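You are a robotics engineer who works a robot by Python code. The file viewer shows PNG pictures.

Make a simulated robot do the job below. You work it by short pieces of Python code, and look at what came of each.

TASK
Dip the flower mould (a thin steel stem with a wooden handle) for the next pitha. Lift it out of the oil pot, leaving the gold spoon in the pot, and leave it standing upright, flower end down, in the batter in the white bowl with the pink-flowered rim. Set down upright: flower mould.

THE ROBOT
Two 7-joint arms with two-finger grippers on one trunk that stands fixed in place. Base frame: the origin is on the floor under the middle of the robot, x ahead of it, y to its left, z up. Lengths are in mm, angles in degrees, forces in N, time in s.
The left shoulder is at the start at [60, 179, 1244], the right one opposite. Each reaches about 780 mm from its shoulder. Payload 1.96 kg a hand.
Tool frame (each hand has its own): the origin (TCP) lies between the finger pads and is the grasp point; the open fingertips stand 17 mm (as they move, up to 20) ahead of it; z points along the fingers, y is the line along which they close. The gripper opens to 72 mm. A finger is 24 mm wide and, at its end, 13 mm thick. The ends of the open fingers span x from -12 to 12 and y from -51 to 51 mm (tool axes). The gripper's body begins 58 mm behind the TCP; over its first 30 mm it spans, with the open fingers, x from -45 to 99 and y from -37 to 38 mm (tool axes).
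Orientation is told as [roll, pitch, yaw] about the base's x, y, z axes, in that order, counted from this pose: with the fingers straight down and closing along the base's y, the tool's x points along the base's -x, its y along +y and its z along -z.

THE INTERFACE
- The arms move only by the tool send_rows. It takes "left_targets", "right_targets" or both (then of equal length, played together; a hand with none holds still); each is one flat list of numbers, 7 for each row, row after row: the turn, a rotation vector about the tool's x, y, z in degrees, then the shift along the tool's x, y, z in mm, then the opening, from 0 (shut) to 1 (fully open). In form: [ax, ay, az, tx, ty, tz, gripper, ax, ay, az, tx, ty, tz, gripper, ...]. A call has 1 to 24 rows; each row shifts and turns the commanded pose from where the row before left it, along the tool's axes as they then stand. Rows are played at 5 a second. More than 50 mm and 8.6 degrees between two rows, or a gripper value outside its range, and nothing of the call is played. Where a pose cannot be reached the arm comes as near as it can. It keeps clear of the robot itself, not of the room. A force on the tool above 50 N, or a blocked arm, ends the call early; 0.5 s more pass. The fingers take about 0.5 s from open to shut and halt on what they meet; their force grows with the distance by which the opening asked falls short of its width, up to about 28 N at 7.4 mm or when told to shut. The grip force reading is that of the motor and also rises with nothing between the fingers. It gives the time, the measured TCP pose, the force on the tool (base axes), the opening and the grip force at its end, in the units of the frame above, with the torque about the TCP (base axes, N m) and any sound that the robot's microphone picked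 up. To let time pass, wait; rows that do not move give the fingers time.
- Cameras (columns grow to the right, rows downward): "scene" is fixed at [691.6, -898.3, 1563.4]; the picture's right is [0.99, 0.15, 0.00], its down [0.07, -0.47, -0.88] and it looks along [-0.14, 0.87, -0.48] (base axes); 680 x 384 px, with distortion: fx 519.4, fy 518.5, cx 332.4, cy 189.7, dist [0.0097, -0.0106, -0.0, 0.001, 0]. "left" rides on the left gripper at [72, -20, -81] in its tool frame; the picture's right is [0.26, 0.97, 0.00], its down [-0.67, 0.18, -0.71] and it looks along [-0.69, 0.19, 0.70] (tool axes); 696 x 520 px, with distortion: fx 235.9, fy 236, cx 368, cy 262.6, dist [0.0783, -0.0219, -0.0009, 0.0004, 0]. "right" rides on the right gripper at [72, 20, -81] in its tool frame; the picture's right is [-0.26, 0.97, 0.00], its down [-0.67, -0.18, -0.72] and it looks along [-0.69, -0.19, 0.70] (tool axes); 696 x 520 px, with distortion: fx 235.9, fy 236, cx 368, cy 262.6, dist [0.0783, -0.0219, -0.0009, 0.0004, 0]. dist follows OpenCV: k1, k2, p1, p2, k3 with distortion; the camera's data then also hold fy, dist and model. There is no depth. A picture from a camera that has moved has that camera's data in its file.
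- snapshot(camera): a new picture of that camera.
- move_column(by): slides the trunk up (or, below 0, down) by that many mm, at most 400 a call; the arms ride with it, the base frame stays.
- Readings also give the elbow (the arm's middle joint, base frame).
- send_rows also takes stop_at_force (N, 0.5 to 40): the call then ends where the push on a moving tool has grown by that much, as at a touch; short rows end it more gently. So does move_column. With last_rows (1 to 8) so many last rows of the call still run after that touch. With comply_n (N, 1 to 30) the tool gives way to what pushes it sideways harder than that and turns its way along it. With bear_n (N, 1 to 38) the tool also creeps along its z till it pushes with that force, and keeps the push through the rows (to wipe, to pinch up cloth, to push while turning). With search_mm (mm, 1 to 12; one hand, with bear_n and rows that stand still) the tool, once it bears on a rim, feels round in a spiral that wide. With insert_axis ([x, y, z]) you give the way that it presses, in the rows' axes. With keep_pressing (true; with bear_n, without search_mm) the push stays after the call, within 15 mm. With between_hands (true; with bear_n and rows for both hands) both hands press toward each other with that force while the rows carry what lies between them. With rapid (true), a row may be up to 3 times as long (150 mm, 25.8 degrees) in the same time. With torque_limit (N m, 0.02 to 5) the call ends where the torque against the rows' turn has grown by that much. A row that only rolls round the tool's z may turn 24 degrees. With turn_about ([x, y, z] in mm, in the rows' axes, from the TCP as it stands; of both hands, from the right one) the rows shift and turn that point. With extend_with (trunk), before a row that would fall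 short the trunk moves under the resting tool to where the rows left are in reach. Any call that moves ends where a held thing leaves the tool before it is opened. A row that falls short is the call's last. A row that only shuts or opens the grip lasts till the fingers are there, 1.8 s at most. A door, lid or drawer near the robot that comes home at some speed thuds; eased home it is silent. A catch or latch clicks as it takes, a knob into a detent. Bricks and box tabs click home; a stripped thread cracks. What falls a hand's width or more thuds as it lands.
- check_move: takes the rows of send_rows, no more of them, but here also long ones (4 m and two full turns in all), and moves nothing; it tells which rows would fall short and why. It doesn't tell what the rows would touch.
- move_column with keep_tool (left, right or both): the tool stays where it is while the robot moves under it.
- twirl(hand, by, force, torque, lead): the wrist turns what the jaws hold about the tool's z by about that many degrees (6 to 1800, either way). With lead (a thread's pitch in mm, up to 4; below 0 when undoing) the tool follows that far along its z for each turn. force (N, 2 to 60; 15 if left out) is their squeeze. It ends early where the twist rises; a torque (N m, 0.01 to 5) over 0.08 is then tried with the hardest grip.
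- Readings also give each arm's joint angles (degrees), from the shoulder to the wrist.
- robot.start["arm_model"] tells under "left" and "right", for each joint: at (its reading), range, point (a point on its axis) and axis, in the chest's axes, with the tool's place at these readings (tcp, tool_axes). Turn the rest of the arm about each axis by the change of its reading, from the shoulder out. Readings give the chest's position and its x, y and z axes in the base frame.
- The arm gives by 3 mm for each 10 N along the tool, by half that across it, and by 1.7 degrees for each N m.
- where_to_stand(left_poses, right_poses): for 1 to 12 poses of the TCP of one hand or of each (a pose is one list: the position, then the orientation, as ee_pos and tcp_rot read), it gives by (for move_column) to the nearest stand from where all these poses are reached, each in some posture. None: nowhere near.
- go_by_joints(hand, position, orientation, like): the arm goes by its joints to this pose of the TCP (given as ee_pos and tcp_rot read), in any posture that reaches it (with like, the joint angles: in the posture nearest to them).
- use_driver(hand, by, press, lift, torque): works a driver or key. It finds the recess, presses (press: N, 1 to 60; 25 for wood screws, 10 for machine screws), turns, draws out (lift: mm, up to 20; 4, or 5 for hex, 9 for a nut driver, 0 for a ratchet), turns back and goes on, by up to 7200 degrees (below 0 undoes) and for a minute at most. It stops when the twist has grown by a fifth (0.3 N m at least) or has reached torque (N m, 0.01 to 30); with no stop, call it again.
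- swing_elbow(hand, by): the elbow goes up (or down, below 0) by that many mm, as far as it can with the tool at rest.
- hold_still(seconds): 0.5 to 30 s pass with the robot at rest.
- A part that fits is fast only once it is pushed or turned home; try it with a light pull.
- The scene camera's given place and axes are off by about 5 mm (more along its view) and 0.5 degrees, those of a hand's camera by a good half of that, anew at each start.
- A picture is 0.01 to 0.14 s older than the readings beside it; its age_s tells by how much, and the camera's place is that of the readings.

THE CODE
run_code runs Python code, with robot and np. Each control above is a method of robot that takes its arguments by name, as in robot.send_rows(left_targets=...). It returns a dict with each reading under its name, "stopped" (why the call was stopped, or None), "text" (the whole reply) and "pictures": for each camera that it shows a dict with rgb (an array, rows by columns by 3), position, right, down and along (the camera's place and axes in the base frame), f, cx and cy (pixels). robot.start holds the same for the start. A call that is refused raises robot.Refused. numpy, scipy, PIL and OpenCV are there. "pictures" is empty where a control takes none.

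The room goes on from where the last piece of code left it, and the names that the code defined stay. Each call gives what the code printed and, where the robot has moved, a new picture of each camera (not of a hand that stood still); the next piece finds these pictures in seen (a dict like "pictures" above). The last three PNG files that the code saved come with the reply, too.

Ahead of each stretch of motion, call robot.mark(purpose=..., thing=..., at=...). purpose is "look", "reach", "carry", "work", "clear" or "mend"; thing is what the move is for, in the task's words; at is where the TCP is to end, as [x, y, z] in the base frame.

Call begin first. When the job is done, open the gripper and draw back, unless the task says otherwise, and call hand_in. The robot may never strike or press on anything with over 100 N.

Request:
begin()

```text
The code runs in /workdir/runs/start0.
t: 0.0
left_ee_pos: [375.7, 145.3, 1131.6]
left_tcp_rot: [0.0, 0.0, -0.1]
left_contact_force: [0.5, 0.4, -0.2]
left_wrist_torque: [-0.01, 0.01, -0.02]
left_grip_width: 71.8
left_grip_force: 0.0
left_joint angles: [-6.8, 6.4, -0.6, 126.8, 0.1, 46.8, 6.2]
left_elbow: [127.0, 174.7, 1508.5]
right_ee_pos: [375.7, -141.6, 1171.7]
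right_tcp_rot: [0.0, 0.2, 0.0]
right_contact_force: [-0.1, 0.6, 1.2]
right_wrist_torque: [0.01, 0.02, -0.03]
right_grip_width: 72.1
right_grip_force: 0.1
right_joint angles: [-11.1, 1.7, -4.4, 123.7, 0.2, 54.6, 6.6]
right_elbow: [99.6, -174.3, 1514.4]
trunk travel left (down, up): [-789.0, 201.0]
chest position: [1.4, -0.6, 1244.2]
chest axes: [[1.0, 0.0, -0.0011], [0.0, 1.0, 0.0], [0.0011, 0.0, 1.0]]
at 0 s; pictures: scene, right, left
```

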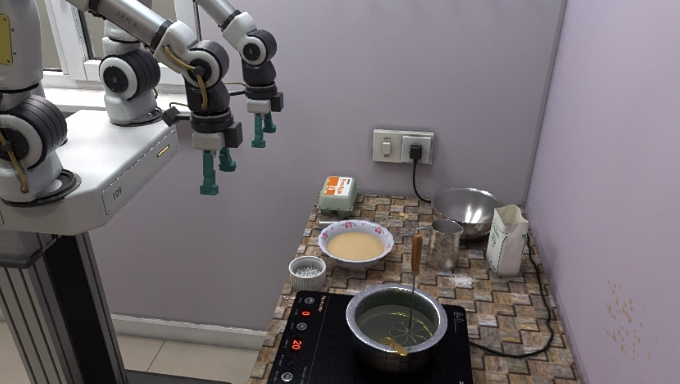

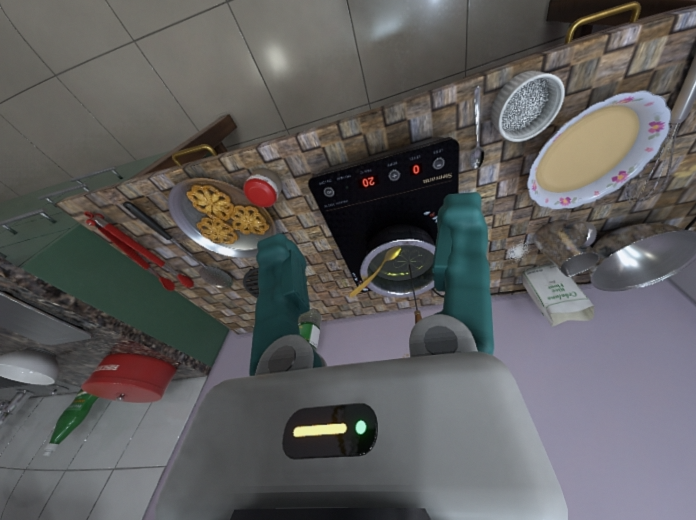

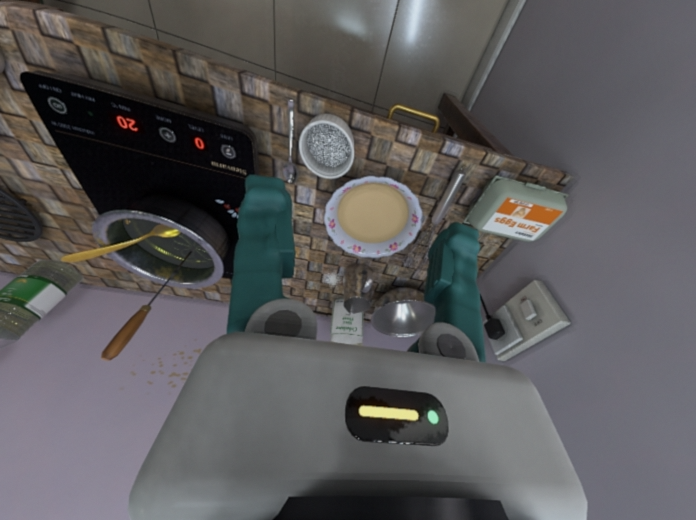

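```python
import numpy as np, cv2
from PIL import Image
print(robot.start.keys())
P=robot.start['pictures']
for k,v in P.items():
    print(k,{a:(b if a!='rgb' else b.shape) for a,b in v.items()})
def crop(pic,box,s,name):
    im=Image.fromarray(pic['rgb']).crop(box)
    im=im.resize((im.width*s,im.height*s),Image.BICUBIC); im.save(name)
crop(P['scene'],(300,200,480,384),6,'a.png')
crop(P['left'],(40,170,260,380),5,'b.png')
crop(P['right'],(330,200,470,340),7,'c.png')
print(robot.start['arm_model'])
```

```text
dict_keys(['stopped', 'text', 't', 'left_ee_pos', 'left_tcp_rot', 'left_contact_force', 'left_wrist_torque', 'left_grip_width', 'left_grip_force', 'left_joint angles', 'left_elbow', 'right_ee_pos', 'right_tcp_rot', 'right_contact_force', 'right_wrist_torque', 'right_grip_width', 'right_grip_force', 'right_joint angles', 'right_elbow', 'trunk travel left (down, up)', 'chest position', 'chest axes', 'pictures', 'arm_model'])
scene {'position': array([ 691.6, -898.3, 1563.4]), 'right': array([0.988 , 0.1544, 0.    ]), 'down': array([ 0.0739, -0.473 , -0.8779]), 'along': array([-0.1356,  0.8674, -0.4788]), 'f': 519.4, 'cx': 332.4, 'cy': 189.7, 'fy': 518.5, 'dist': array([ 0.0097, -0.0106, -0.    ,  0.001 ,  0.    ]), 'model': 'radial', 'age_s': 0.102, 'rgb': (384, 680, 3)}
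right {'position': array([ 304.6, -121.1, 1251.5]), 'right': array([2.617e-01, 9.652e-01, 7.000e-04]), 'down': array([ 0.6748, -0.1835,  0.7148]), 'along': array([ 0.6899, -0.1865, -0.6993]), 'f': 235.9, 'cx': 368.0, 'cy': 262.6, 'fy': 236.0, 'dist': array([ 0.0783, -0.0219, -0.0009,  0.0004,  0.    ]), 'model': 'radial', 'age_s': 0.109, 'rgb': (520, 696, 3)}
left {'position': array([ 304.5,  124.9, 1211. ]), 'right': array([-2.615e-01,  9.652e-01,  8.000e-04]), 'down': array([0.676 , 0.1824, 0.714 ]), 'along': array([ 0.689 ,  0.1873, -0.7002]), 'f': 235.9, 'cx': 368.0, 'cy': 262.6, 'fy': 236.0, 'dist': array([ 0.0783, -0.0219, -0.0009,  0.0004,  0.    ]), 'model': 'radial', 'age_s': 0.117, 'rgb': (520, 696, 3)}
{'left': {'at': [-6.82, 6.39, -0.61, 126.78, 0.09, 46.81, 6.15], 'range': [[-129.0, 129.0], [-18.0, 155.0], [-147.0, 147.0], [2.0, 147.0], [-164.0, 164.0], [-115.0, 55.0], [-172.0, 172.0]], 'point': [[58.7, 178.5, -99.5], [58.6, 178.5, 0.5], [67.5, 177.5, 80.9], [122.3, 171.2, 264.9], [218.5, 160.8, 221.7], [373.0, 144.2, 76.2], [373.1, 144.2, 6.2]], 'axis': [[-0.0011, 0.0, 1.0], [0.1188, 0.9929, 0.0001], [-0.1094, 0.0132, -0.9939], [0.1082, 0.9941, 0.0013], [-0.7258, 0.0781, 0.6834], [0.1072, 0.9942, 0.0002], [-0.0014, -0.0001, 1.0]], 'slides': [False, False, False, False, False, False, False], 'tcp': [373.3, 144.2, -111.8], 'tool_axes': [[-1.0, 0.0, -0.0014], [0.0, 1.0, 0.0001], [0.0014, 0.0001, -1.0]]}, 'right': {'at': [-11.12, 1.68, -4.4, 123.75, 0.17, 54.58, 6.61], 'range': [[-129.0, 129.0], [-18.0, 155.0], [-147.0, 147.0], [2.0, 147.0], [-164.0, 164.0], [-115.0, 55.0], [-172.0, 172.0]], 'point': [[58.7, -178.6, -99.5], [58.6, -178.6, 0.5], [60.9, -178.1, 81.4], [100.4, -173.0, 269.3], [201.4, -161.2, 239.5], [373.9, -141.2, 116.3], [374.0, -141.2, 46.3]],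 'axis': [[0.0011, 0.0, -1.0], [-0.1928, 0.9812, -0.0002], [0.0277, 0.0056, 0.9996], [-0.1169, 0.9931, -0.0024], [0.8101, 0.094, -0.5788], [-0.1152, 0.9933, 0.0001], [0.0011, 0.0002, -1.0]], 'slides': [False, False, False, False, False, False, False], 'tcp': [374.1, -141.1, -71.7], 'tool_axes': [[-1.0, -0.0001, -0.0011], [-0.0001, 1.0, 0.0002], [0.0011, 0.0002, -1.0]]}}
at 0 s; pictures: a.png, b.png, c.png
```

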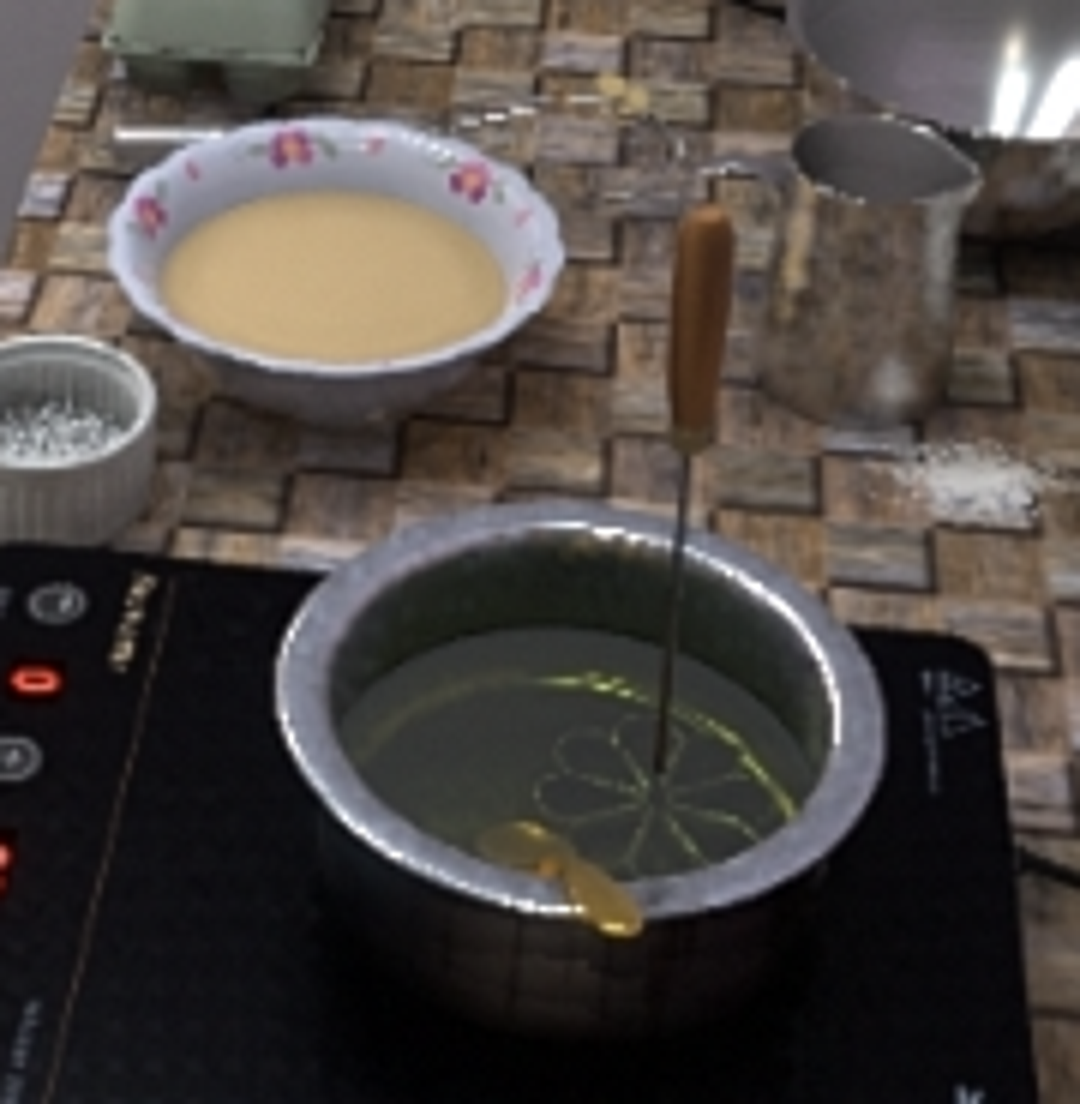

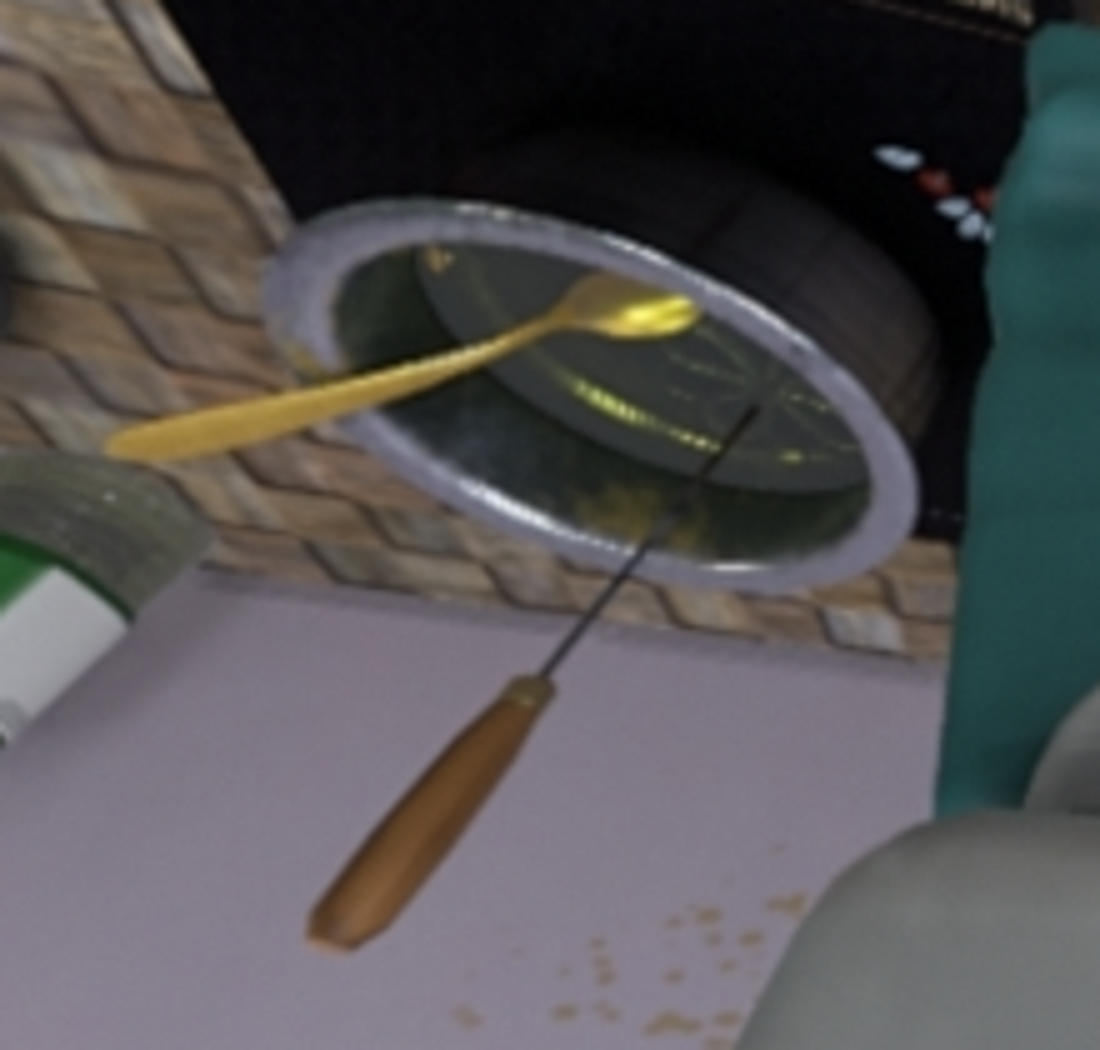

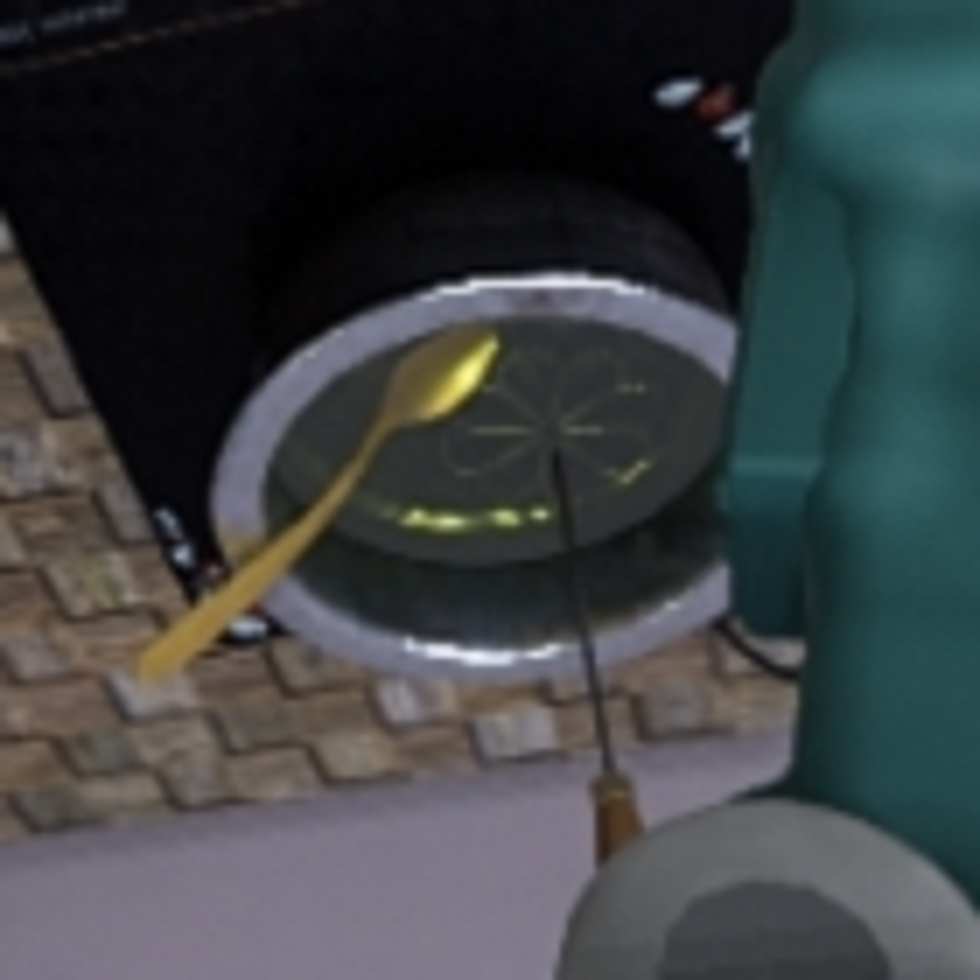

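```python
from scipy.spatial.transform import Rotation as Rot
from scipy.optimize import least_squares
def K(p): return np.array([[p['f'],0,p['cx']],[0,p.get('fy',p['f']),p['cy']],[0,0,1.]])
def Rm(p): return np.array([p['right'],p['down'],p['along']])
def ray(p,uv):
    n=cv2.undistortPointsIter(np.array([[uv]],float),K(p),np.array(p['dist'],float),None,None,(3,100,1e-9))[0,0]
    d=Rm(p).T@np.array([n[0],n[1],1]); return np.array(p['position'],float),d/np.linalg.norm(d)
def proj(p,X):
    X=np.atleast_2d(np.array(X,float)); Xc=(X-p['position'])@Rm(p).T
    return cv2.projectPoints(Xc,np.zeros(3),np.zeros(3),K(p),np.array(p['dist'],float))[0][:,0]
def tri(obs):
    A=np.zeros((3,3));b=np.zeros(3);rs=[ray(p,uv) for p,uv in obs]
    for o,d in rs:
        M=np.eye(3)-np.outer(d,d);A+=M;b+=M@o
    X=np.linalg.solve(A,b)
    return X.round(1),[round(float(np.linalg.norm(np.cross(X-o,d))),1) for o,d in rs]
def onz(p,uv,z):
    o,d=ray(p,uv);return o+d*(z-o[2])/d[2]
S,L,R_=P['scene'],P['left'],P['right']
sa=lambda x,y:(300+x/6-.5,200+y/6-.5)
lb=lambda x,y:(40+x/5-.5,170+y/5-.5)
rc=lambda x,y:(330+x/7-.5,200+y/7-.5)
print('ferrule bottom',tri([(S,sa(689,452)),(L,lb(538,680)),(R_,rc(610,775))]))
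print('handle top',tri([(S,sa(708,208)),(L,lb(331,940))]))
print('stem oil',tri([(S,sa(660,772)),(L,lb(755,407)),(R_,rc(556,452))]))
print('flower centre',tri([(S,sa(657,800)),(L,lb(768,388)),(R_,rc(553,430))]))
print('spoon end',tri([(S,sa(624,932)),(L,lb(105,447)),(R_,rc(145,678))]))
print('spoon tip',tri([(L,lb(698,305)),(R_,rc(496,335))]))
print('spoon neck',tri([(S,sa(550,865)),(L,lb(555,320)),(R_,rc(388,422))]))
crop(L,(290,100,450,280),6,'a.png')
crop(R_,(490,60,696,240),5,'b.png')
crop(S,(280,170,540,300),4,'c.png')
```

```text
ferrule bottom (array([ 723.4, -134. ,  981.4]), [2.6, 2.3, 4.6])
handle top (array([ 720.6, -132.1, 1064.8]), [0.5, 0.5])
stem oil (array([ 723.5, -133.3,  851.5]), [2.0, 3.0, 4.7])
flower centre (array([ 723.6, -133.6,  840.2]), [2.4, 3.0, 5.2])
spoon end (array([ 711.8, -276.3,  926.8]), [1.8, 4.6, 6.3])
spoon tip (array([ 677.6, -144.5,  842.9]), [0.8, 0.8])
spoon neck (array([ 689.7, -185.7,  856.5]), [0.4, 3.9, 4.3])
at 0 s; pictures: a.png, b.png, c.png
```

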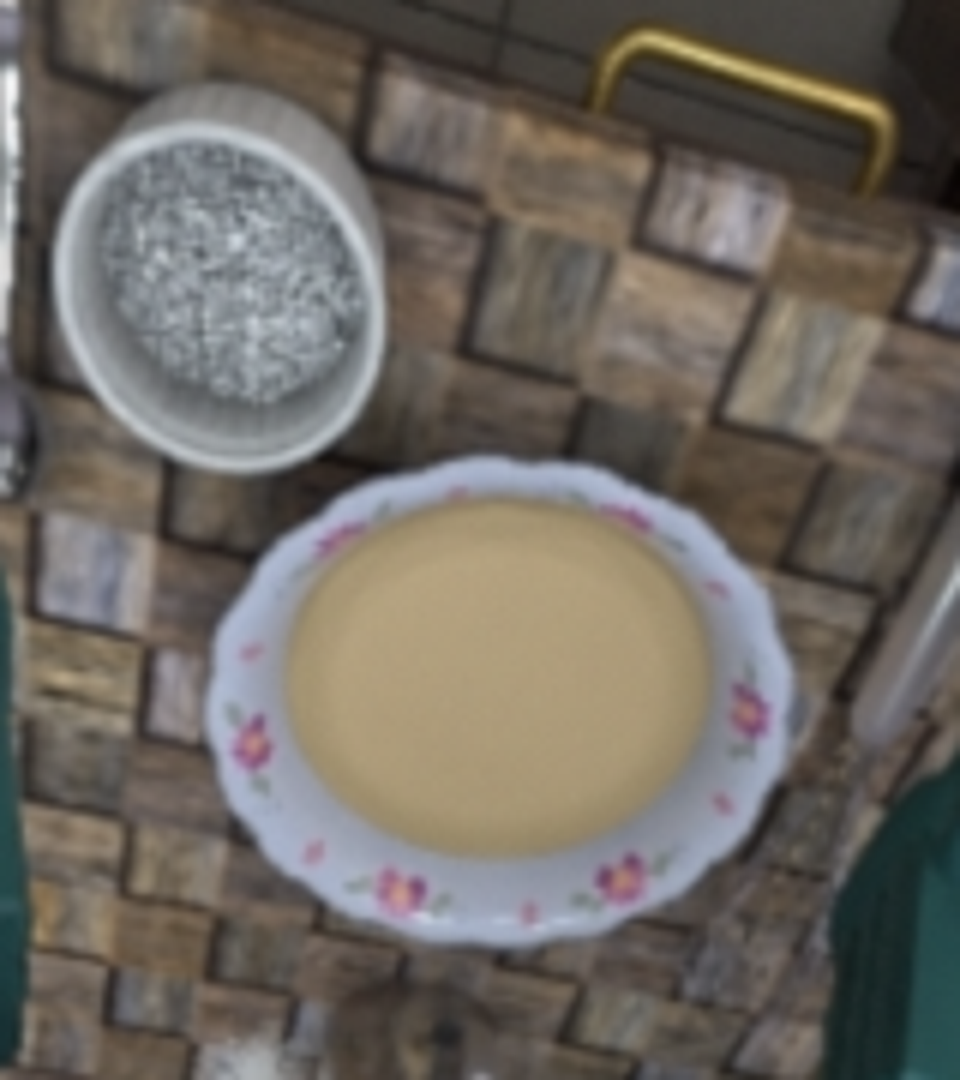

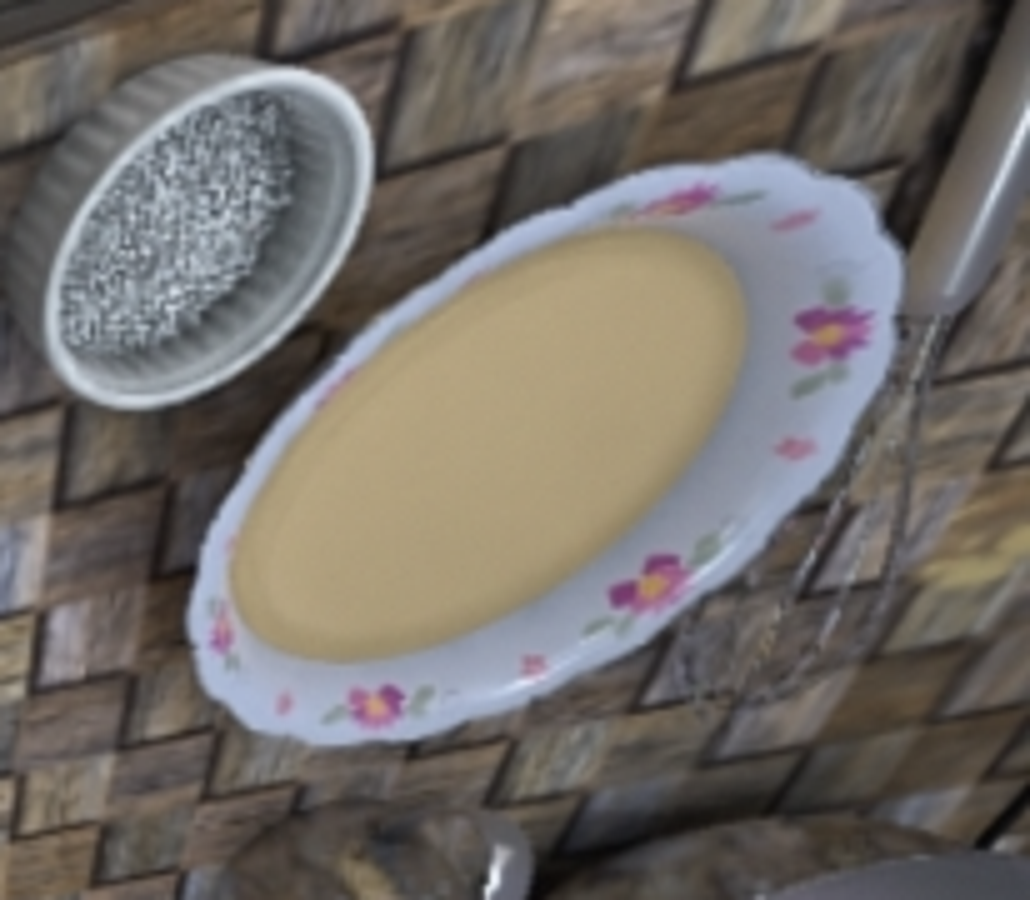

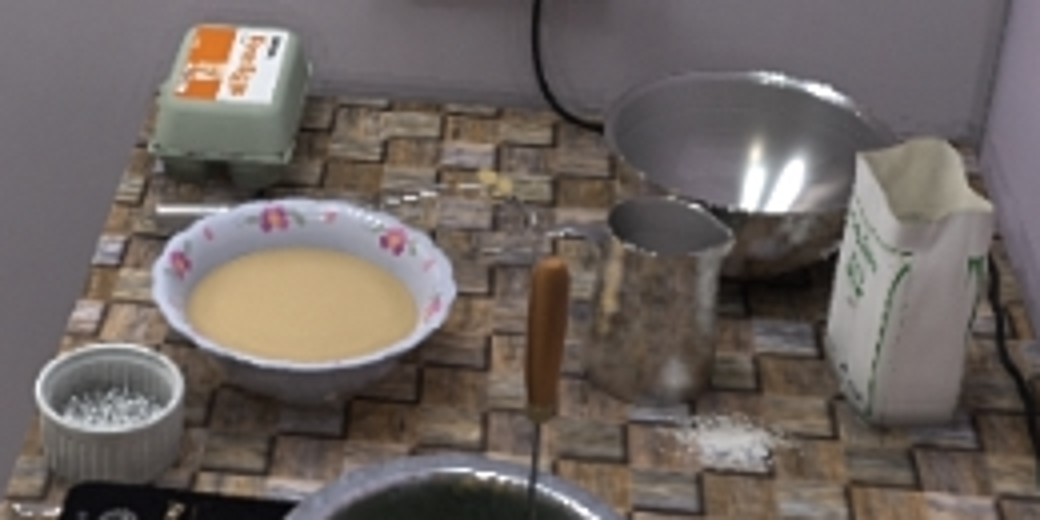

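```python
la=lambda x,y:(290+x/6-.5,100+y/6-.5)
rb=lambda x,y:(490+x/5-.5,60+y/5-.5)
sc=lambda x,y:(280+x/4-.5,170+y/4-.5)
def fitc(obs,x0):
    def res(q):
        r=[]
        for p,uv in obs:
            X=onz(p,uv,q[2]); r.append(np.hypot(X[0]-q[0],X[1]-q[1])-q[3])
        return r
    s=least_squares(res,x0); return s.x.round(1),np.round(s.fun,1)
bowlL=[(L,la(*u)) for u in [(207,705),(232,600),(330,500),(480,457),(600,467),(720,535),(793,690),(765,800),(670,900),(510,946),(370,915),(260,820)]]
bowlR=[(R_,rb(*u)) for u in [(187,620),(245,470),(400,300),(570,205),(760,153),(870,195),(905,280),(860,430),(720,590),(540,700),(340,745),(220,705)]]
bowlS=[(S,sa(*u)) for u in [(108,245),(150,165),(240,125),(340,118),(450,138),(540,200),(565,260),(520,325),(440,365),(340,378),(240,362),(150,312)]]
print('bowl rim',fitc(bowlL+bowlR+bowlS,[580,130,830,80]))
print('bowl rim LS',fitc(bowlL+bowlS,[580,130,830,80]))
print('bowl rim LR',fitc(bowlL+bowlR,[580,130,830,80]))
batL=[(L,la(*u)) for u in [(287,680),(330,565),(510,498),(650,545),(711,680),(660,795),(500,860),(350,800)]]
batR=[(R_,rb(*u)) for u in [(230,580),(280,650),(360,662),(530,603),(680,470),(747,310),(660,228)]]
batS=[(S,sa(*u)) for u in [(162,280),(210,215),(330,190),(450,218),(507,285)]]
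print('batter',fitc(batL+batR+batS,[580,130,820,60]))
potS=[(S,sa(*u)) for u in [(277,690),(330,575),(450,513),(570,502),(720,535),(840,620),(886,730),(830,850),(700,912),(540,915),(400,868),(310,785)]]
potL=[(L,lb(*u)) for u in [(262,290),(310,222),(430,197),(600,232),(780,322),(890,425),(918,505),(870,575),(750,592),(560,550),(400,470),(290,370)]]
potR=[(R_,rc(*u)) for u in [(211,500),(270,380),(400,300),(560,272),(700,300),(700,610),(600,665),(470,683),(330,655)]]
print('pot rim',fitc(potS+potL+potR,[700,-160,890,90]))
potiS=[(S,sa(*u)) for u in [(328,690),(380,585),(560,524),(740,575),(833,720),(770,840),(660,878),(470,858),(370,785)]]
potiL=[(L,lb(*u)) for u in [(333,310),(380,255),(480,243),(640,280),(800,380),(873,490),(830,552),(730,567),(560,520),(400,430)]]
potiR=[(R_,rc(*u)) for u in [(263,490),(330,380),(520,315),(670,340),(650,600),(470,645),(340,610)]]
print('pot rim in',fitc(potiS+potiL+potiR,[700,-160,890,80]))
print('flower',tri([(L,la(750,712)),(R_,rb(830,335)),(S,sa(291,148))]))
print('flower',tri([(L,la(622,882)),(R_,rb(652,586)),(S,sa(469,181))]))
print('counter pt',tri([(L,la(722,420)),(R_,rb(678,88))]))
print('counter pt',tri([(L,la(468,350)),(R_,rb(380,172))]))
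print('counter pt',tri([(L,la(790,562)),(R_,rb(790,158))]))
```

```text
bowl rim (array([582.4, 209.8, 814. ,  98.4]), array([-0.3,  1.6,  2.8,  2.5,  3.3,  2.6,  1.1, -0.3, -0.5, -2. , -5.7,
       -7.6,  0.3, -4.7, -5.6, -8.4, -4.7, -2.6,  0.2,  4.9,  9.9, 10.8,
        7.1,  3.4,  3.3,  2. ,  0.1, -4.2, -6.2, -8.4, -4.3, -2.8,  1.4,
        4.3,  4.4,  2.3]))
bowl rim LS (array([579. , 210.3, 811.6,  98.1]), array([ 1.2,  1. ,  0.2, -1.4, -0.9, -1.1, -0.2,  0.6,  3.2,  3.7,  0.1,
       -3.6,  0.2,  1.2,  1.5, -1. , -1.6, -3.7, -0.7, -1.4,  0.9,  2.2,
        1.1, -1.4]))
bowl rim LR (array([582.5, 210.3, 816.9,  98.2]), array([ 0.1,  2.8,  4.6,  4.4,  4.9,  3.5,  0.6, -1.9, -3.1, -4.9, -7.9,
       -8.4,  1.9, -2. , -2.8, -6.4, -4.1, -3.5, -1.9,  1.5,  6.1,  7.4,
        5.4,  3.7]))
batter (array([582. , 209. , 790.2,  75.2]), array([-2.4,  0.3,  0.6,  2.2,  0.6, -0.3, -2.1, -6.2, -0.3,  4. ,  6.8,
        7.6,  3.1,  0. , -4.7,  2.9,  1.6, -3.5, -5.5, -4.6]))
pot rim (array([ 697.5, -149.1,  893.8,   94.2]), array([ 2.7,  1.8,  0.4, -1.1, -2.3, -3.6, -3.6, -2.5, -0.9,  0.9,  2.9,
        2.5, -0.4,  1.5,  4.4,  4.3,  2.6,  1.3,  0.3,  0. , -3.5, -7.3,
       -6. , -2.4,  0.3, -5.2, -6.7, -5.3, -3.2,  1. ,  8.4, 10.1,  8.7]))
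pot rim in (array([ 696.5, -148.3,  892.8,   78.1]), array([ 2. ,  1.4,  3.6,  1.4, -2.4,  0.3,  0.6,  3.1,  1.8, -0.3,  1.9,
        2.8,  3.1, -0.8,  0.2, -0.4, -1.7, -8.6, -3.9,  0. , -4.6, -7.2,
       -4.9,  1.9,  6.2,  4.5]))
flower (array([552.6, 287.7, 809.8]), [2.8, 6.1, 4.9])
flower (array([634.3, 270.8, 811.5]), [2.7, 5.8, 5.1])
counter pt (array([489.9, 260.6, 747.7]), [4.7, 4.7])
counter pt (array([487. , 172.8, 753.3]), [4.1, 4.1])
counter pt (array([523.6, 300.8, 754.4]), [0.7, 0.7])
at 0 s; pictures: none, as the robot has not moved
```

```python
R0=np.diag([-1.,1,-1])
def Rof(rpy): return Rot.from_euler('xyz',rpy,degrees=True).as_matrix()@R0
def rpy_of(R): return Rot.from_matrix(R@R0.T).as_euler('xyz',degrees=True)
def rows_from(p0,R0_,poses,grips):
    out=[];p=np.array(p0,float);R=R0_
    for (q,Q),g in zip(poses,grips):
        rv=Rot.from_matrix(R.T@Q).as_rotvec(degrees=True); t=R.T@(np.array(q)-p)
        out+=list(map(float,rv))+list(map(float,t))+[float(g)]; p=np.array(q,float);R=Q
    return out
for pit in (-60,-70,-80):
    print(pit,'L',robot.where_to_stand(left_poses=[[723,-133,1035,0,pit,-25],[723,-133,1140,0,pit,-25],[582,210,1070,0,pit,3],[582,210,975,0,pit,3]])['text'])
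for pit in (-40,-60,-80):
    print(pit,'R',robot.where_to_stand(right_poses=[[723,-133,1035,0,pit,4],[723,-133,1140,0,pit,4],[582,210,1070,0,pit,55],[582,210,975,0,pit,55]])['text'])
st=robot.start
for pit in (-40,-60,-80):
    ps=[([723,-133,1035],Rof([0,pit,4])),([723,-133,1140],Rof([0,pit,4])),([650,40,1140],Rof([0,pit,30])),([582,210,1070],Rof([0,pit,55])),([582,210,975],Rof([0,pit,55]))]
    print(pit,robot.check_move(right_targets=rows_from(st['right_ee_pos'],Rof(st['right_tcp_rot']),ps,[1]*5))['text'])
for pit in (-70,-80):
    ps=[([723,-133,1135],Rof([0,pit,-25])),([723,-133,1240],Rof([0,pit,-25])),([650,40,1240],Rof([0,pit,-13])),([582,210,1170],Rof([0,pit,3])),([582,210,1075],Rof([0,pit,3]))]
    print(pit,robot.check_move(left_targets=rows_from(st['left_ee_pos'],Rof(st['left_tcp_rot']),ps,[1]*5))['text'])
```

```text
-60 L by: None
-70 L by: None
-80 L by: -100.0
-40 R by: 0.0
-60 R by: -100.0
-80 R by: -100.0
-40 every row is in reach
-60 every row is in reach
-80 every row is in reach
-70 every row is in reach
-80 every row is in reach
at 0 s; pictures: scene
```

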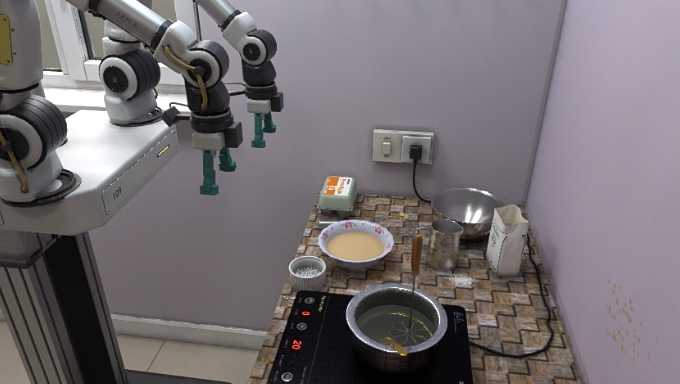

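```python
def avg(cam,n=6):
    ps=[robot.snapshot(camera=cam)['pictures'][cam] for _ in range(n)]
    p=dict(ps[-1]); p['rgb']=np.mean([q['rgb'].astype(float) for q in ps],0).round().astype(np.uint8); return p
S0,L0,R0p=avg('scene'),avg('left'),avg('right')
def ortho(p,z,xr,yr,s=1.0):
    xs=np.arange(xr[0],xr[1],1/s); ys=np.arange(yr[0],yr[1],1/s)
    X,Y=np.meshgrid(xs,ys,indexing='ij')
    uv=proj(p,np.c_[X.ravel(),Y.ravel(),np.full(X.size,z)]).reshape(*X.shape,2).astype(np.float32)
    return cv2.remap(p['rgb'],uv[...,0],uv[...,1],cv2.INTER_CUBIC)
ims=[ortho(p,752,(420,900),(-450,500),1.0) for p in (S0,L0,R0p)]
Image.fromarray(np.vstack(ims)).save('a.png')
```

```text
at 0 s; pictures: a.png
```

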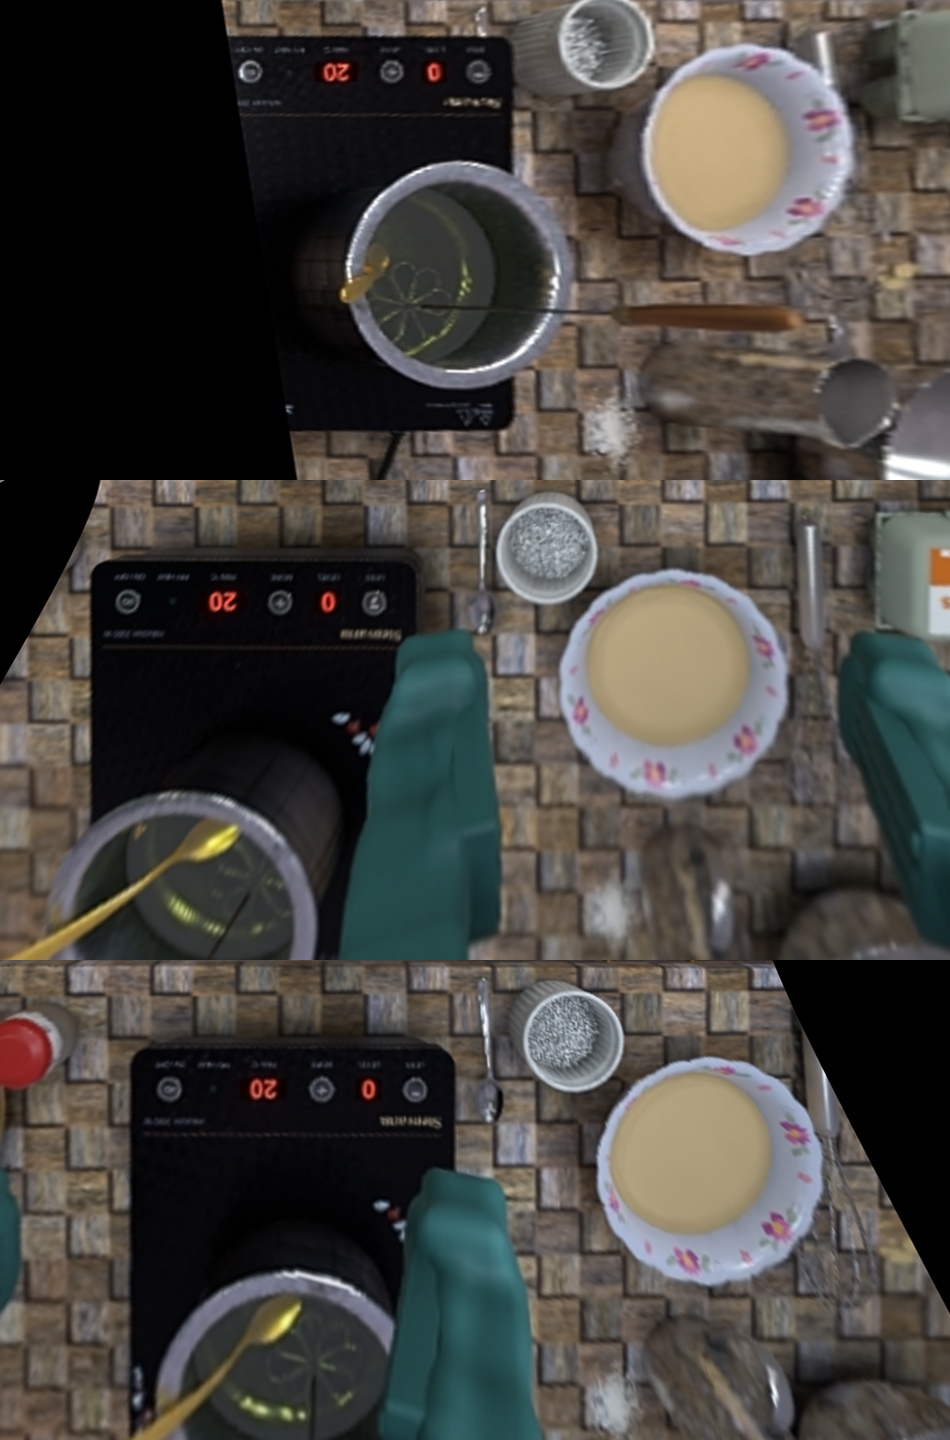

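```python
def matches(pa,pb,z,xr=(400,960),yr=(-520,480),h=20,srch=22,step=22,thr=0.8):
    A=cv2.cvtColor(ortho(pa,z,xr,yr),cv2.COLOR_RGB2GRAY).astype(np.float32); B=cv2.cvtColor(ortho(pb,z,xr,yr),cv2.COLOR_RGB2GRAY).astype(np.float32)
    f=lambda I:cv2.GaussianBlur(I,(0,0),1.5)-cv2.GaussianBlur(I,(0,0),10)
    A0,B0=A,B;A,B=f(A),f(B);out=[]
    for i in range(h+srch,A.shape[0]-h-srch,step):
        for j in range(h+srch,A.shape[1]-h-srch,step):
            T=A[i-h:i+h+1,j-h:j+h+1]
            if T.std()<5 or (A0[i-h:i+h+1,j-h:j+h+1]<8).any(): continue
            W=B[i-h-srch:i+h+srch+1,j-h-srch:j+h+srch+1]
            c=cv2.matchTemplate(W,T,cv2.TM_CCOEFF_NORMED); a,b=np.unravel_index(c.argmax(),c.shape)
            if c[a,b]<thr or min(a,b)==0 or max(a,b)==2*srch: continue
            if 2*c[a,b]-c[a-1,b]-c[a+1,b]<0.01 or 2*c[a,b]-c[a,b-1]-c[a,b+1]<0.01: continue
            da=0.5*(c[a-1,b]-c[a+1,b])/(c[a-1,b]-2*c[a,b]+c[a+1,b]); db=0.5*(c[a,b-1]-c[a,b+1])/(c[a,b-1]-2*c[a,b]+c[a,b+1])
            Xa=[xr[0]+i,yr[0]+j,z]; Xb=[Xa[0]+a+da-srch,Xa[1]+b+db-srch,z]
            out.append((proj(pa,Xa)[0],proj(pb,Xb)[0],Xa[:2],np.subtract(Xb,Xa)[:2],c[a,b]))
    return out
M={}
cams={'S':S0,'L':L0,'R':R0p}
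for a,b in (('L','R'),('L','S'),('R','S')):
    M[a,b]=matches(cams[a],cams[b],752,thr=0.75); print(a,b,len(M[a,b]))
    for m in M[a,b][::max(1,len(M[a,b])//14)]: print('  ',m[2],m[3].round(1),round(float(m[4]),2))
```

```text
L R 172
   [442, -324] [ 8.4 -3.1] 0.9
   [442, -60] [8.9 0.1] 0.99
   [442, 314] [8.7 0.8] 0.76
   [464, -104] [ 8.7 -0.3] 0.99
   [464, 314] [8.4 1. ] 0.84
   [530, 182] [15.1 21.4] 0.83
   [618, -390] [10.9 -4. ] 0.94
   [706, 72] [11.2  1.5] 0.84
   [750, -390] [13.3 -4.5] 0.95
   [772, -412] [14.  -5.9] 0.97
   [772, 358] [11.2  3.1] 0.92
   [794, 292] [10.7  3.2] 0.79
   [816, 160] [12.2  2.2] 0.96
   [860, 116] [13.6  2.1] 0.97
   [904, 160] [13.8  2.3] 0.96
L S 60
   [442, -302] [16.2  9. ] 1.0
   [442, 292] [-0.6 -6.5] 0.92
   [464, -302] [-5.  9.] 1.0
   [772, -236] [-12.9  -8.9] 1.0
   [772, 182] [-1.3 -1.6] 0.91
   [794, 94] [-1.4 -0.3] 0.87
   [794, 182] [-1.4 -1.4] 0.95
   [816, 94] [-1.2 -0.4] 0.97
   [838, -236] [12.  5.] 0.99
   [838, 138] [-1.7  0. ] 0.95
   [860, 94] [-0.6  0.1] 0.95
   [860, 182] [-1.5 -0.2] 0.76
   [882, 94] [-0.8  0.5] 0.96
   [882, 182] [-1.6 -0.5] 0.93
   [904, 116] [-1.8  0.1] 0.9
R S 72
   [442, -60] [-7.5 -1.4] 0.8
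   [442, 248] [-8.3 -7.1] 0.92
   [464, 226] [-8.5 -2.5] 0.8
   [552, 292] [  5.  -15.2] 0.76
   [618, 116] [-11.1  -3.8] 0.86
   [750, 424] [-15.   -9.7] 0.79
   [772, 424] [-14.7  -9.1] 0.86
   [794, 160] [-13.7  -3.5] 0.97
   [816, 94] [-13.9  -1.9] 0.93
   [838, -236] [-14.   1.] 0.78
   [838, 160] [-14.8  -3. ] 0.93
   [860, 138] [-14.5  -1.9] 0.95
   [882, 116] [-14.9  -1.9] 0.99
   [904, 94] [-14.7  -1.8] 0.78
   [904, 204] [-15.4  -3.1] 0.94
at 0 s; pictures: none, as the robot has not moved
```

```python
def adj(p,q):
    o=dict(p); Rc=Rm(p); dR=Rot.from_rotvec(np.radians(q[3:6])).as_matrix()
    Rn=dR@Rc; o['right'],o['down'],o['along']=Rn; o['position']=np.array(p['position'])+Rc.T@q[:3]; return o
def rays(p,uv):
    n=cv2.undistortPointsIter(np.array(uv,float).reshape(-1,1,2),K(p),np.array(p['dist'],float),None,None,(3,100,1e-9))[:,0]
    return np.c_[n,np.ones(len(n))]@Rm(p)
def onzs(p,uv,z):
    d=rays(p,uv);o=p['position'];return o+d*((z-o[2])/d[:,2])[:,None]
MM={}
for k,v in M.items():
    d=np.array([m[3] for m in v]); med={'LR':(11,0),'LS':(-1,0),'RS':(-12,-3)}[k[0]+k[1]]
    ok=(np.abs(d-med)<7).all(1); MM[k]=(np.array([m[0] for m in v])[ok],np.array([m[1] for m in v])[ok]); print(k,ok.sum())
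pts3=[{'S':sa(689,452),'L':lb(538,680),'R':rc(610,775)},{'S':sa(660,772),'L':lb(755,407),'R':rc(556,452)},{'S':sa(708,208),'L':lb(331,940)}]
sig={'S':np.array([4,4,6,.4,.4,.4]),'L':np.array([2.5]*3+[.25]*3),'R':np.array([2.5]*3+[.25]*3)}
def unpack(x): return {k:adj(cams[k],x[6*i:6*i+6]) for i,k in enumerate('SLR')}
def res(x):
    c=unpack(x);r=[x[6*i:6*i+6]/sig[k] for i,k in enumerate('SLR')]
    for (a,b),(ua,ub) in MM.items(): r.append((onzs(c[a],ua,x[18])-onzs(c[b],ub,x[18]))[:,:2].ravel()/1.5)
    for i,o in enumerate(pts3):
        for k,uv in o.items(): r.append((proj(c[k],x[19+3*i:22+3*i])[0]-uv)/0.6)
    return np.concatenate(r)
x0=np.r_[np.zeros(18),752,723,-133,981,723,-133,851,721,-132,1065]
s=least_squares(res,x0,loss='soft_l1'); print(s.x[:18].reshape(3,6).round(2),s.x[18],s.x[19:].reshape(3,3).round(1),np.std(s.fun))
C=unpack(s.x); cal={k:s.x[6*i:6*i+6] for i,k in enumerate('SLR')}
mp={id(S):C['S'],id(L):C['L'],id(R_):C['R']}
fx=lambda o:[(mp[id(p)],uv) for p,uv in o]
print('bowl',fitc(fx(bowlL+bowlR+bowlS),[580,210,815,98]))
print('batter',fitc(fx(batL+batR+batS),[580,210,790,75]))
print('pot',fitc(fx(potL+potR+potS),[700,-150,890,94]))
print('pot in',fitc(fx(potiL+potiR+potiS),[700,-150,890,78]))
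print('flower centre',tri(fx([(S,sa(657,800)),(L,lb(768,388)),(R_,rc(553,430))])))
print('spoon end',tri(fx([(S,sa(624,932)),(L,lb(105,447)),(R_,rc(145,678))])))
print('spoon tip',tri(fx([(L,lb(698,305)),(R_,rc(496,335))])))
print('spoon neck',tri(fx([(S,sa(550,865)),(L,lb(555,320)),(R_,rc(388,422))])))
def enh(im,lo=30,hi=130): return np.clip((im.astype(float)-lo)/(hi-lo)*255,0,255).astype(np.uint8)
ims=[enh(ortho(C[k],838,(640,790),(-230,-70),4)) for k in 'SLR']
Image.fromarray(np.hstack(ims)).save('a.png')
```

```text
('L', 'R') 159
('L', 'S') 45
('R', 'S') 60
[[ 1.58  0.62  2.72 -0.22  0.01 -0.25]
 [-1.12  1.78  0.72 -0.    0.23  0.24]
 [-0.36 -2.22 -1.88 -0.22  0.1   0.15]] 758.4567314169678 [[ 722.1 -133.9  983. ]
 [ 721.3 -133.5  854.3]
 [ 721.  -132.6 1068. ]] 0.4756064288209421
bowl (array([579.1, 206.8, 819.2,  97.4]), array([ 0.7,  1.3,  1.2,  0. ,  0.5, -0.2, -0.9, -1.3,  0.1,  0.3, -2.6,
       -5.1,  1. , -0.6,  0.3, -2.4, -0.1, -0.4, -0.3,  0.6,  2.5,  2.5,
        0.7,  0.8, -0.7,  1.2,  2.2,  0.1, -0.6, -2.9,  0.2, -0.4,  1.6,
        2.4,  0.7, -2.4]))
batter (array([578.7, 205.9, 796.1,  73.7]), array([-0.4,  0.5, -1.1,  0.2, -0.6,  0.1,  0.7, -2.7,  0.8,  0.6,  0.8,
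        0.1, -1.9,  0.2,  0.3, -0.2,  1.5,  0.1,  0.2,  0.8]))
pot (array([ 694.2, -149.3,  897.4,   93.5]), array([-0.4, -1. ,  0.5, -0. , -1. , -0.6,  0.3,  2.7,  1.4, -1.1, -1. ,
        0. ,  0.8, -0.9, -0.6,  0.9,  1.6, -5.9, -0.2,  1.6,  2.4, -0.3,
        0.2,  0.6,  0.4,  0.5, -0.2, -0.3, -0.2, -0.1, -0. ,  0.6, -0.5]))
pot in (array([ 693.8, -148.2,  896.5,   77.6]), array([-0.1, -0.2, -0.6, -0.9, -3.9, -0.4,  1.6,  2.5, -3.1,  0. ,  1.3,
        0.9, -0.3, -0. , -6. , -2.4, -0.9, -0.5,  0.2,  4.5,  3.6,  0.3,
        2. ,  1.2,  1.7, -0.6]))
flower centre (array([ 721.2, -133.6,  843. ]), [0.4, 0.7, 0.8])
spoon end (array([ 710. , -275.7,  929.1]), [0.6, 1.9, 2.0])
spoon tip (array([ 672.1, -144. ,  847.9]), [3.4, 3.4])
spoon neck (array([ 687.6, -185.5,  859.4]), [1.8, 1.5, 1.2])
at 0 s; pictures: a.png
```

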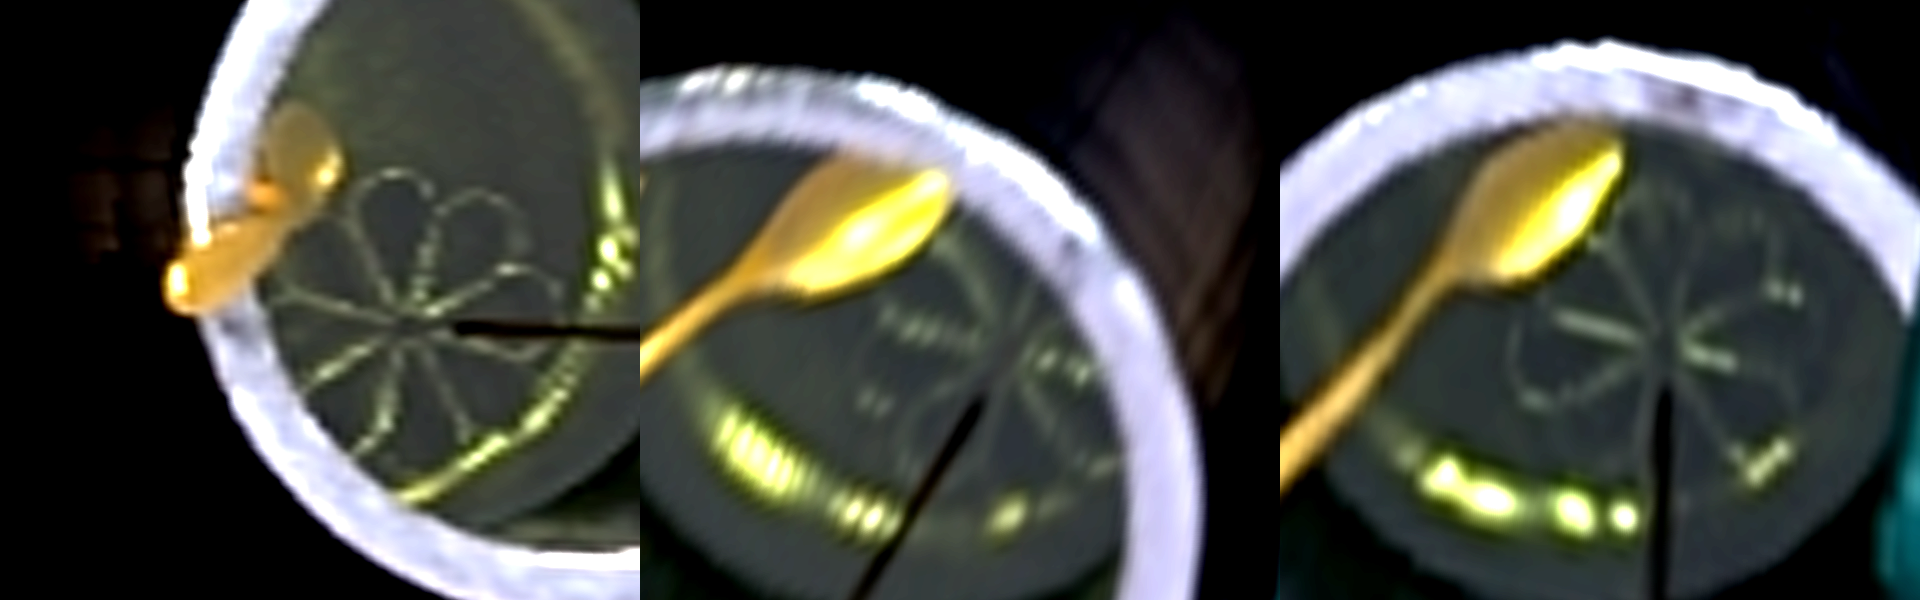

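```python
from scipy.spatial.transform import Slerp
last=robot.start
def pose(r=None):
    r=r or last; return np.array(r['right_ee_pos'],float),Rof(r['right_tcp_rot'])
def ease(n,a=0.25):
    t=np.linspace(0,1,2001); v=np.minimum(1,np.minimum(t,1-t)/a); v=np.sin(v*np.pi/2)**2+0.08
    s=np.r_[0,np.cumsum((v[1:]+v[:-1])/2)]; s/=s[-1]; return np.interp(np.arange(1,n+1)/n,t,s)
def show(r):
    for k in ('t','stopped','right_ee_pos','right_tcp_rot','right_contact_force','right_wrist_torque','right_grip_width','right_grip_force','right_joint angles','right_elbow','chest position'): print(k,r.get(k))
def line(p1,rpy1,n):
    p0,Q0=pose(); e0=rpy_of(Q0)
    return [(p0+(np.array(p1)-p0)*s,Rof(e0+(np.array(rpy1)-e0)*s)) for s in ease(n)]
def play(ps,g,check=True,**kw):
    global last
    p0,Q0=pose(); g=[g]*len(ps) if np.isscalar(g) else g
    rows=rows_from(p0,Q0,ps,g)
    if check:
        t=robot.check_move(right_targets=rows)['text']
        if 'every row is in reach' not in t: print(t); return None
    last=robot.send_rows(right_targets=rows,**kw); show(last); return last
# whole plan, checked only
plan=[([585,-138,1105],Rof([0,-30,2])),([665,-137,1055],Rof([0,-70,4])),([721,-133,1035],Rof([0,-70,4])),([721,-133,1137],Rof([0,-70,4])),([670,-10,1137],Rof([0,-70,26])),([579,207,1062],Rof([0,-70,62])),([579,207,970],Rof([0,-70,62])),([545,145,1000],Rof([0,-70,62]))]
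t=robot.check_move(right_targets=rows_from(*pose(),plan,[1]*len(plan)))['text'];print(t)
if 'every row is in reach' in t:
    robot.mark(purpose='reach',thing='flower mould',at=[721,-133,1035])
    r=play(line([585,-138,1105],[0,-30,2],8),1.0)
```

```text
every row is in reach
t 2.7
stopped None
right_ee_pos [587.2, -137.6, 1103.9]
right_tcp_rot [-0.2, -30.0, 2.0]
right_contact_force [-0.3, -0.4, 0.0]
right_wrist_torque [-0.01, -0.02, 0.02]
right_grip_width 72.1
right_grip_force 0.0
right_joint angles [-8.1, 32.9, -3.8, 99.4, 0.9, 17.6, 2.7]
right_elbow [234.8, -155.2, 1450.6]
chest position [2.1, 0.5, 1244.3]
at 3 s; pictures: scene, right
```

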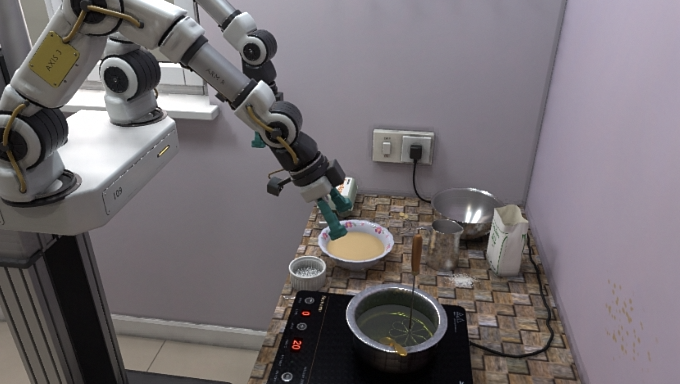

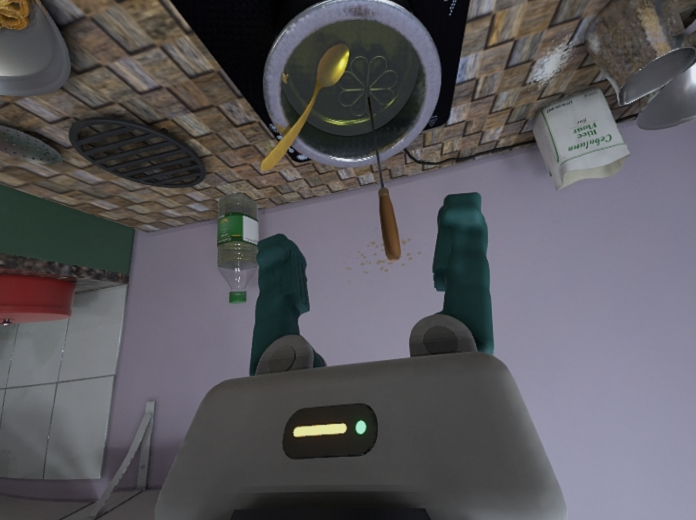

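```python
R1=avg('right',8); R1c=adj(R1,cal['R'])
print(R1['position'],R1['along'])
im=Image.fromarray(enh(R1['rgb'],20,170)).crop((280,20,430,150)); im.resize((150*8,130*8),Image.BICUBIC).save('a.png')
crop(R1,(350,130,440,280),7,'b.png')
ims=[enh(ortho(p,842,(640,790),(-230,-70),4),30,150) for p in (C['S'],R1c,C['R'])]
Image.fromarray(np.hstack(ims)).save('c.png')
for X in s.x[19:].reshape(3,3): print(X,(proj(R1c,X)[0]+.5-[350,130])*7,(proj(R1,X)[0]+.5-[350,130])*7)
```

```text
[ 481.5 -120.8 1136.2] [ 0.9536 -0.1561 -0.2575]
[ 722.06863433 -133.92163712  982.99055453] [222.03801267 408.4850007 ] [216.2207871 383.4045813]
[ 721.34829634 -133.49949214  854.25685442] [ 124.869767   -235.59079715] [ 116.65445739 -266.85715042]
[ 720.99617076 -132.59224985 1067.97668483] [308.46224801 899.16890376] [304.26410272 877.11700793]
at 3 s; pictures: a.png, b.png, c.png
```

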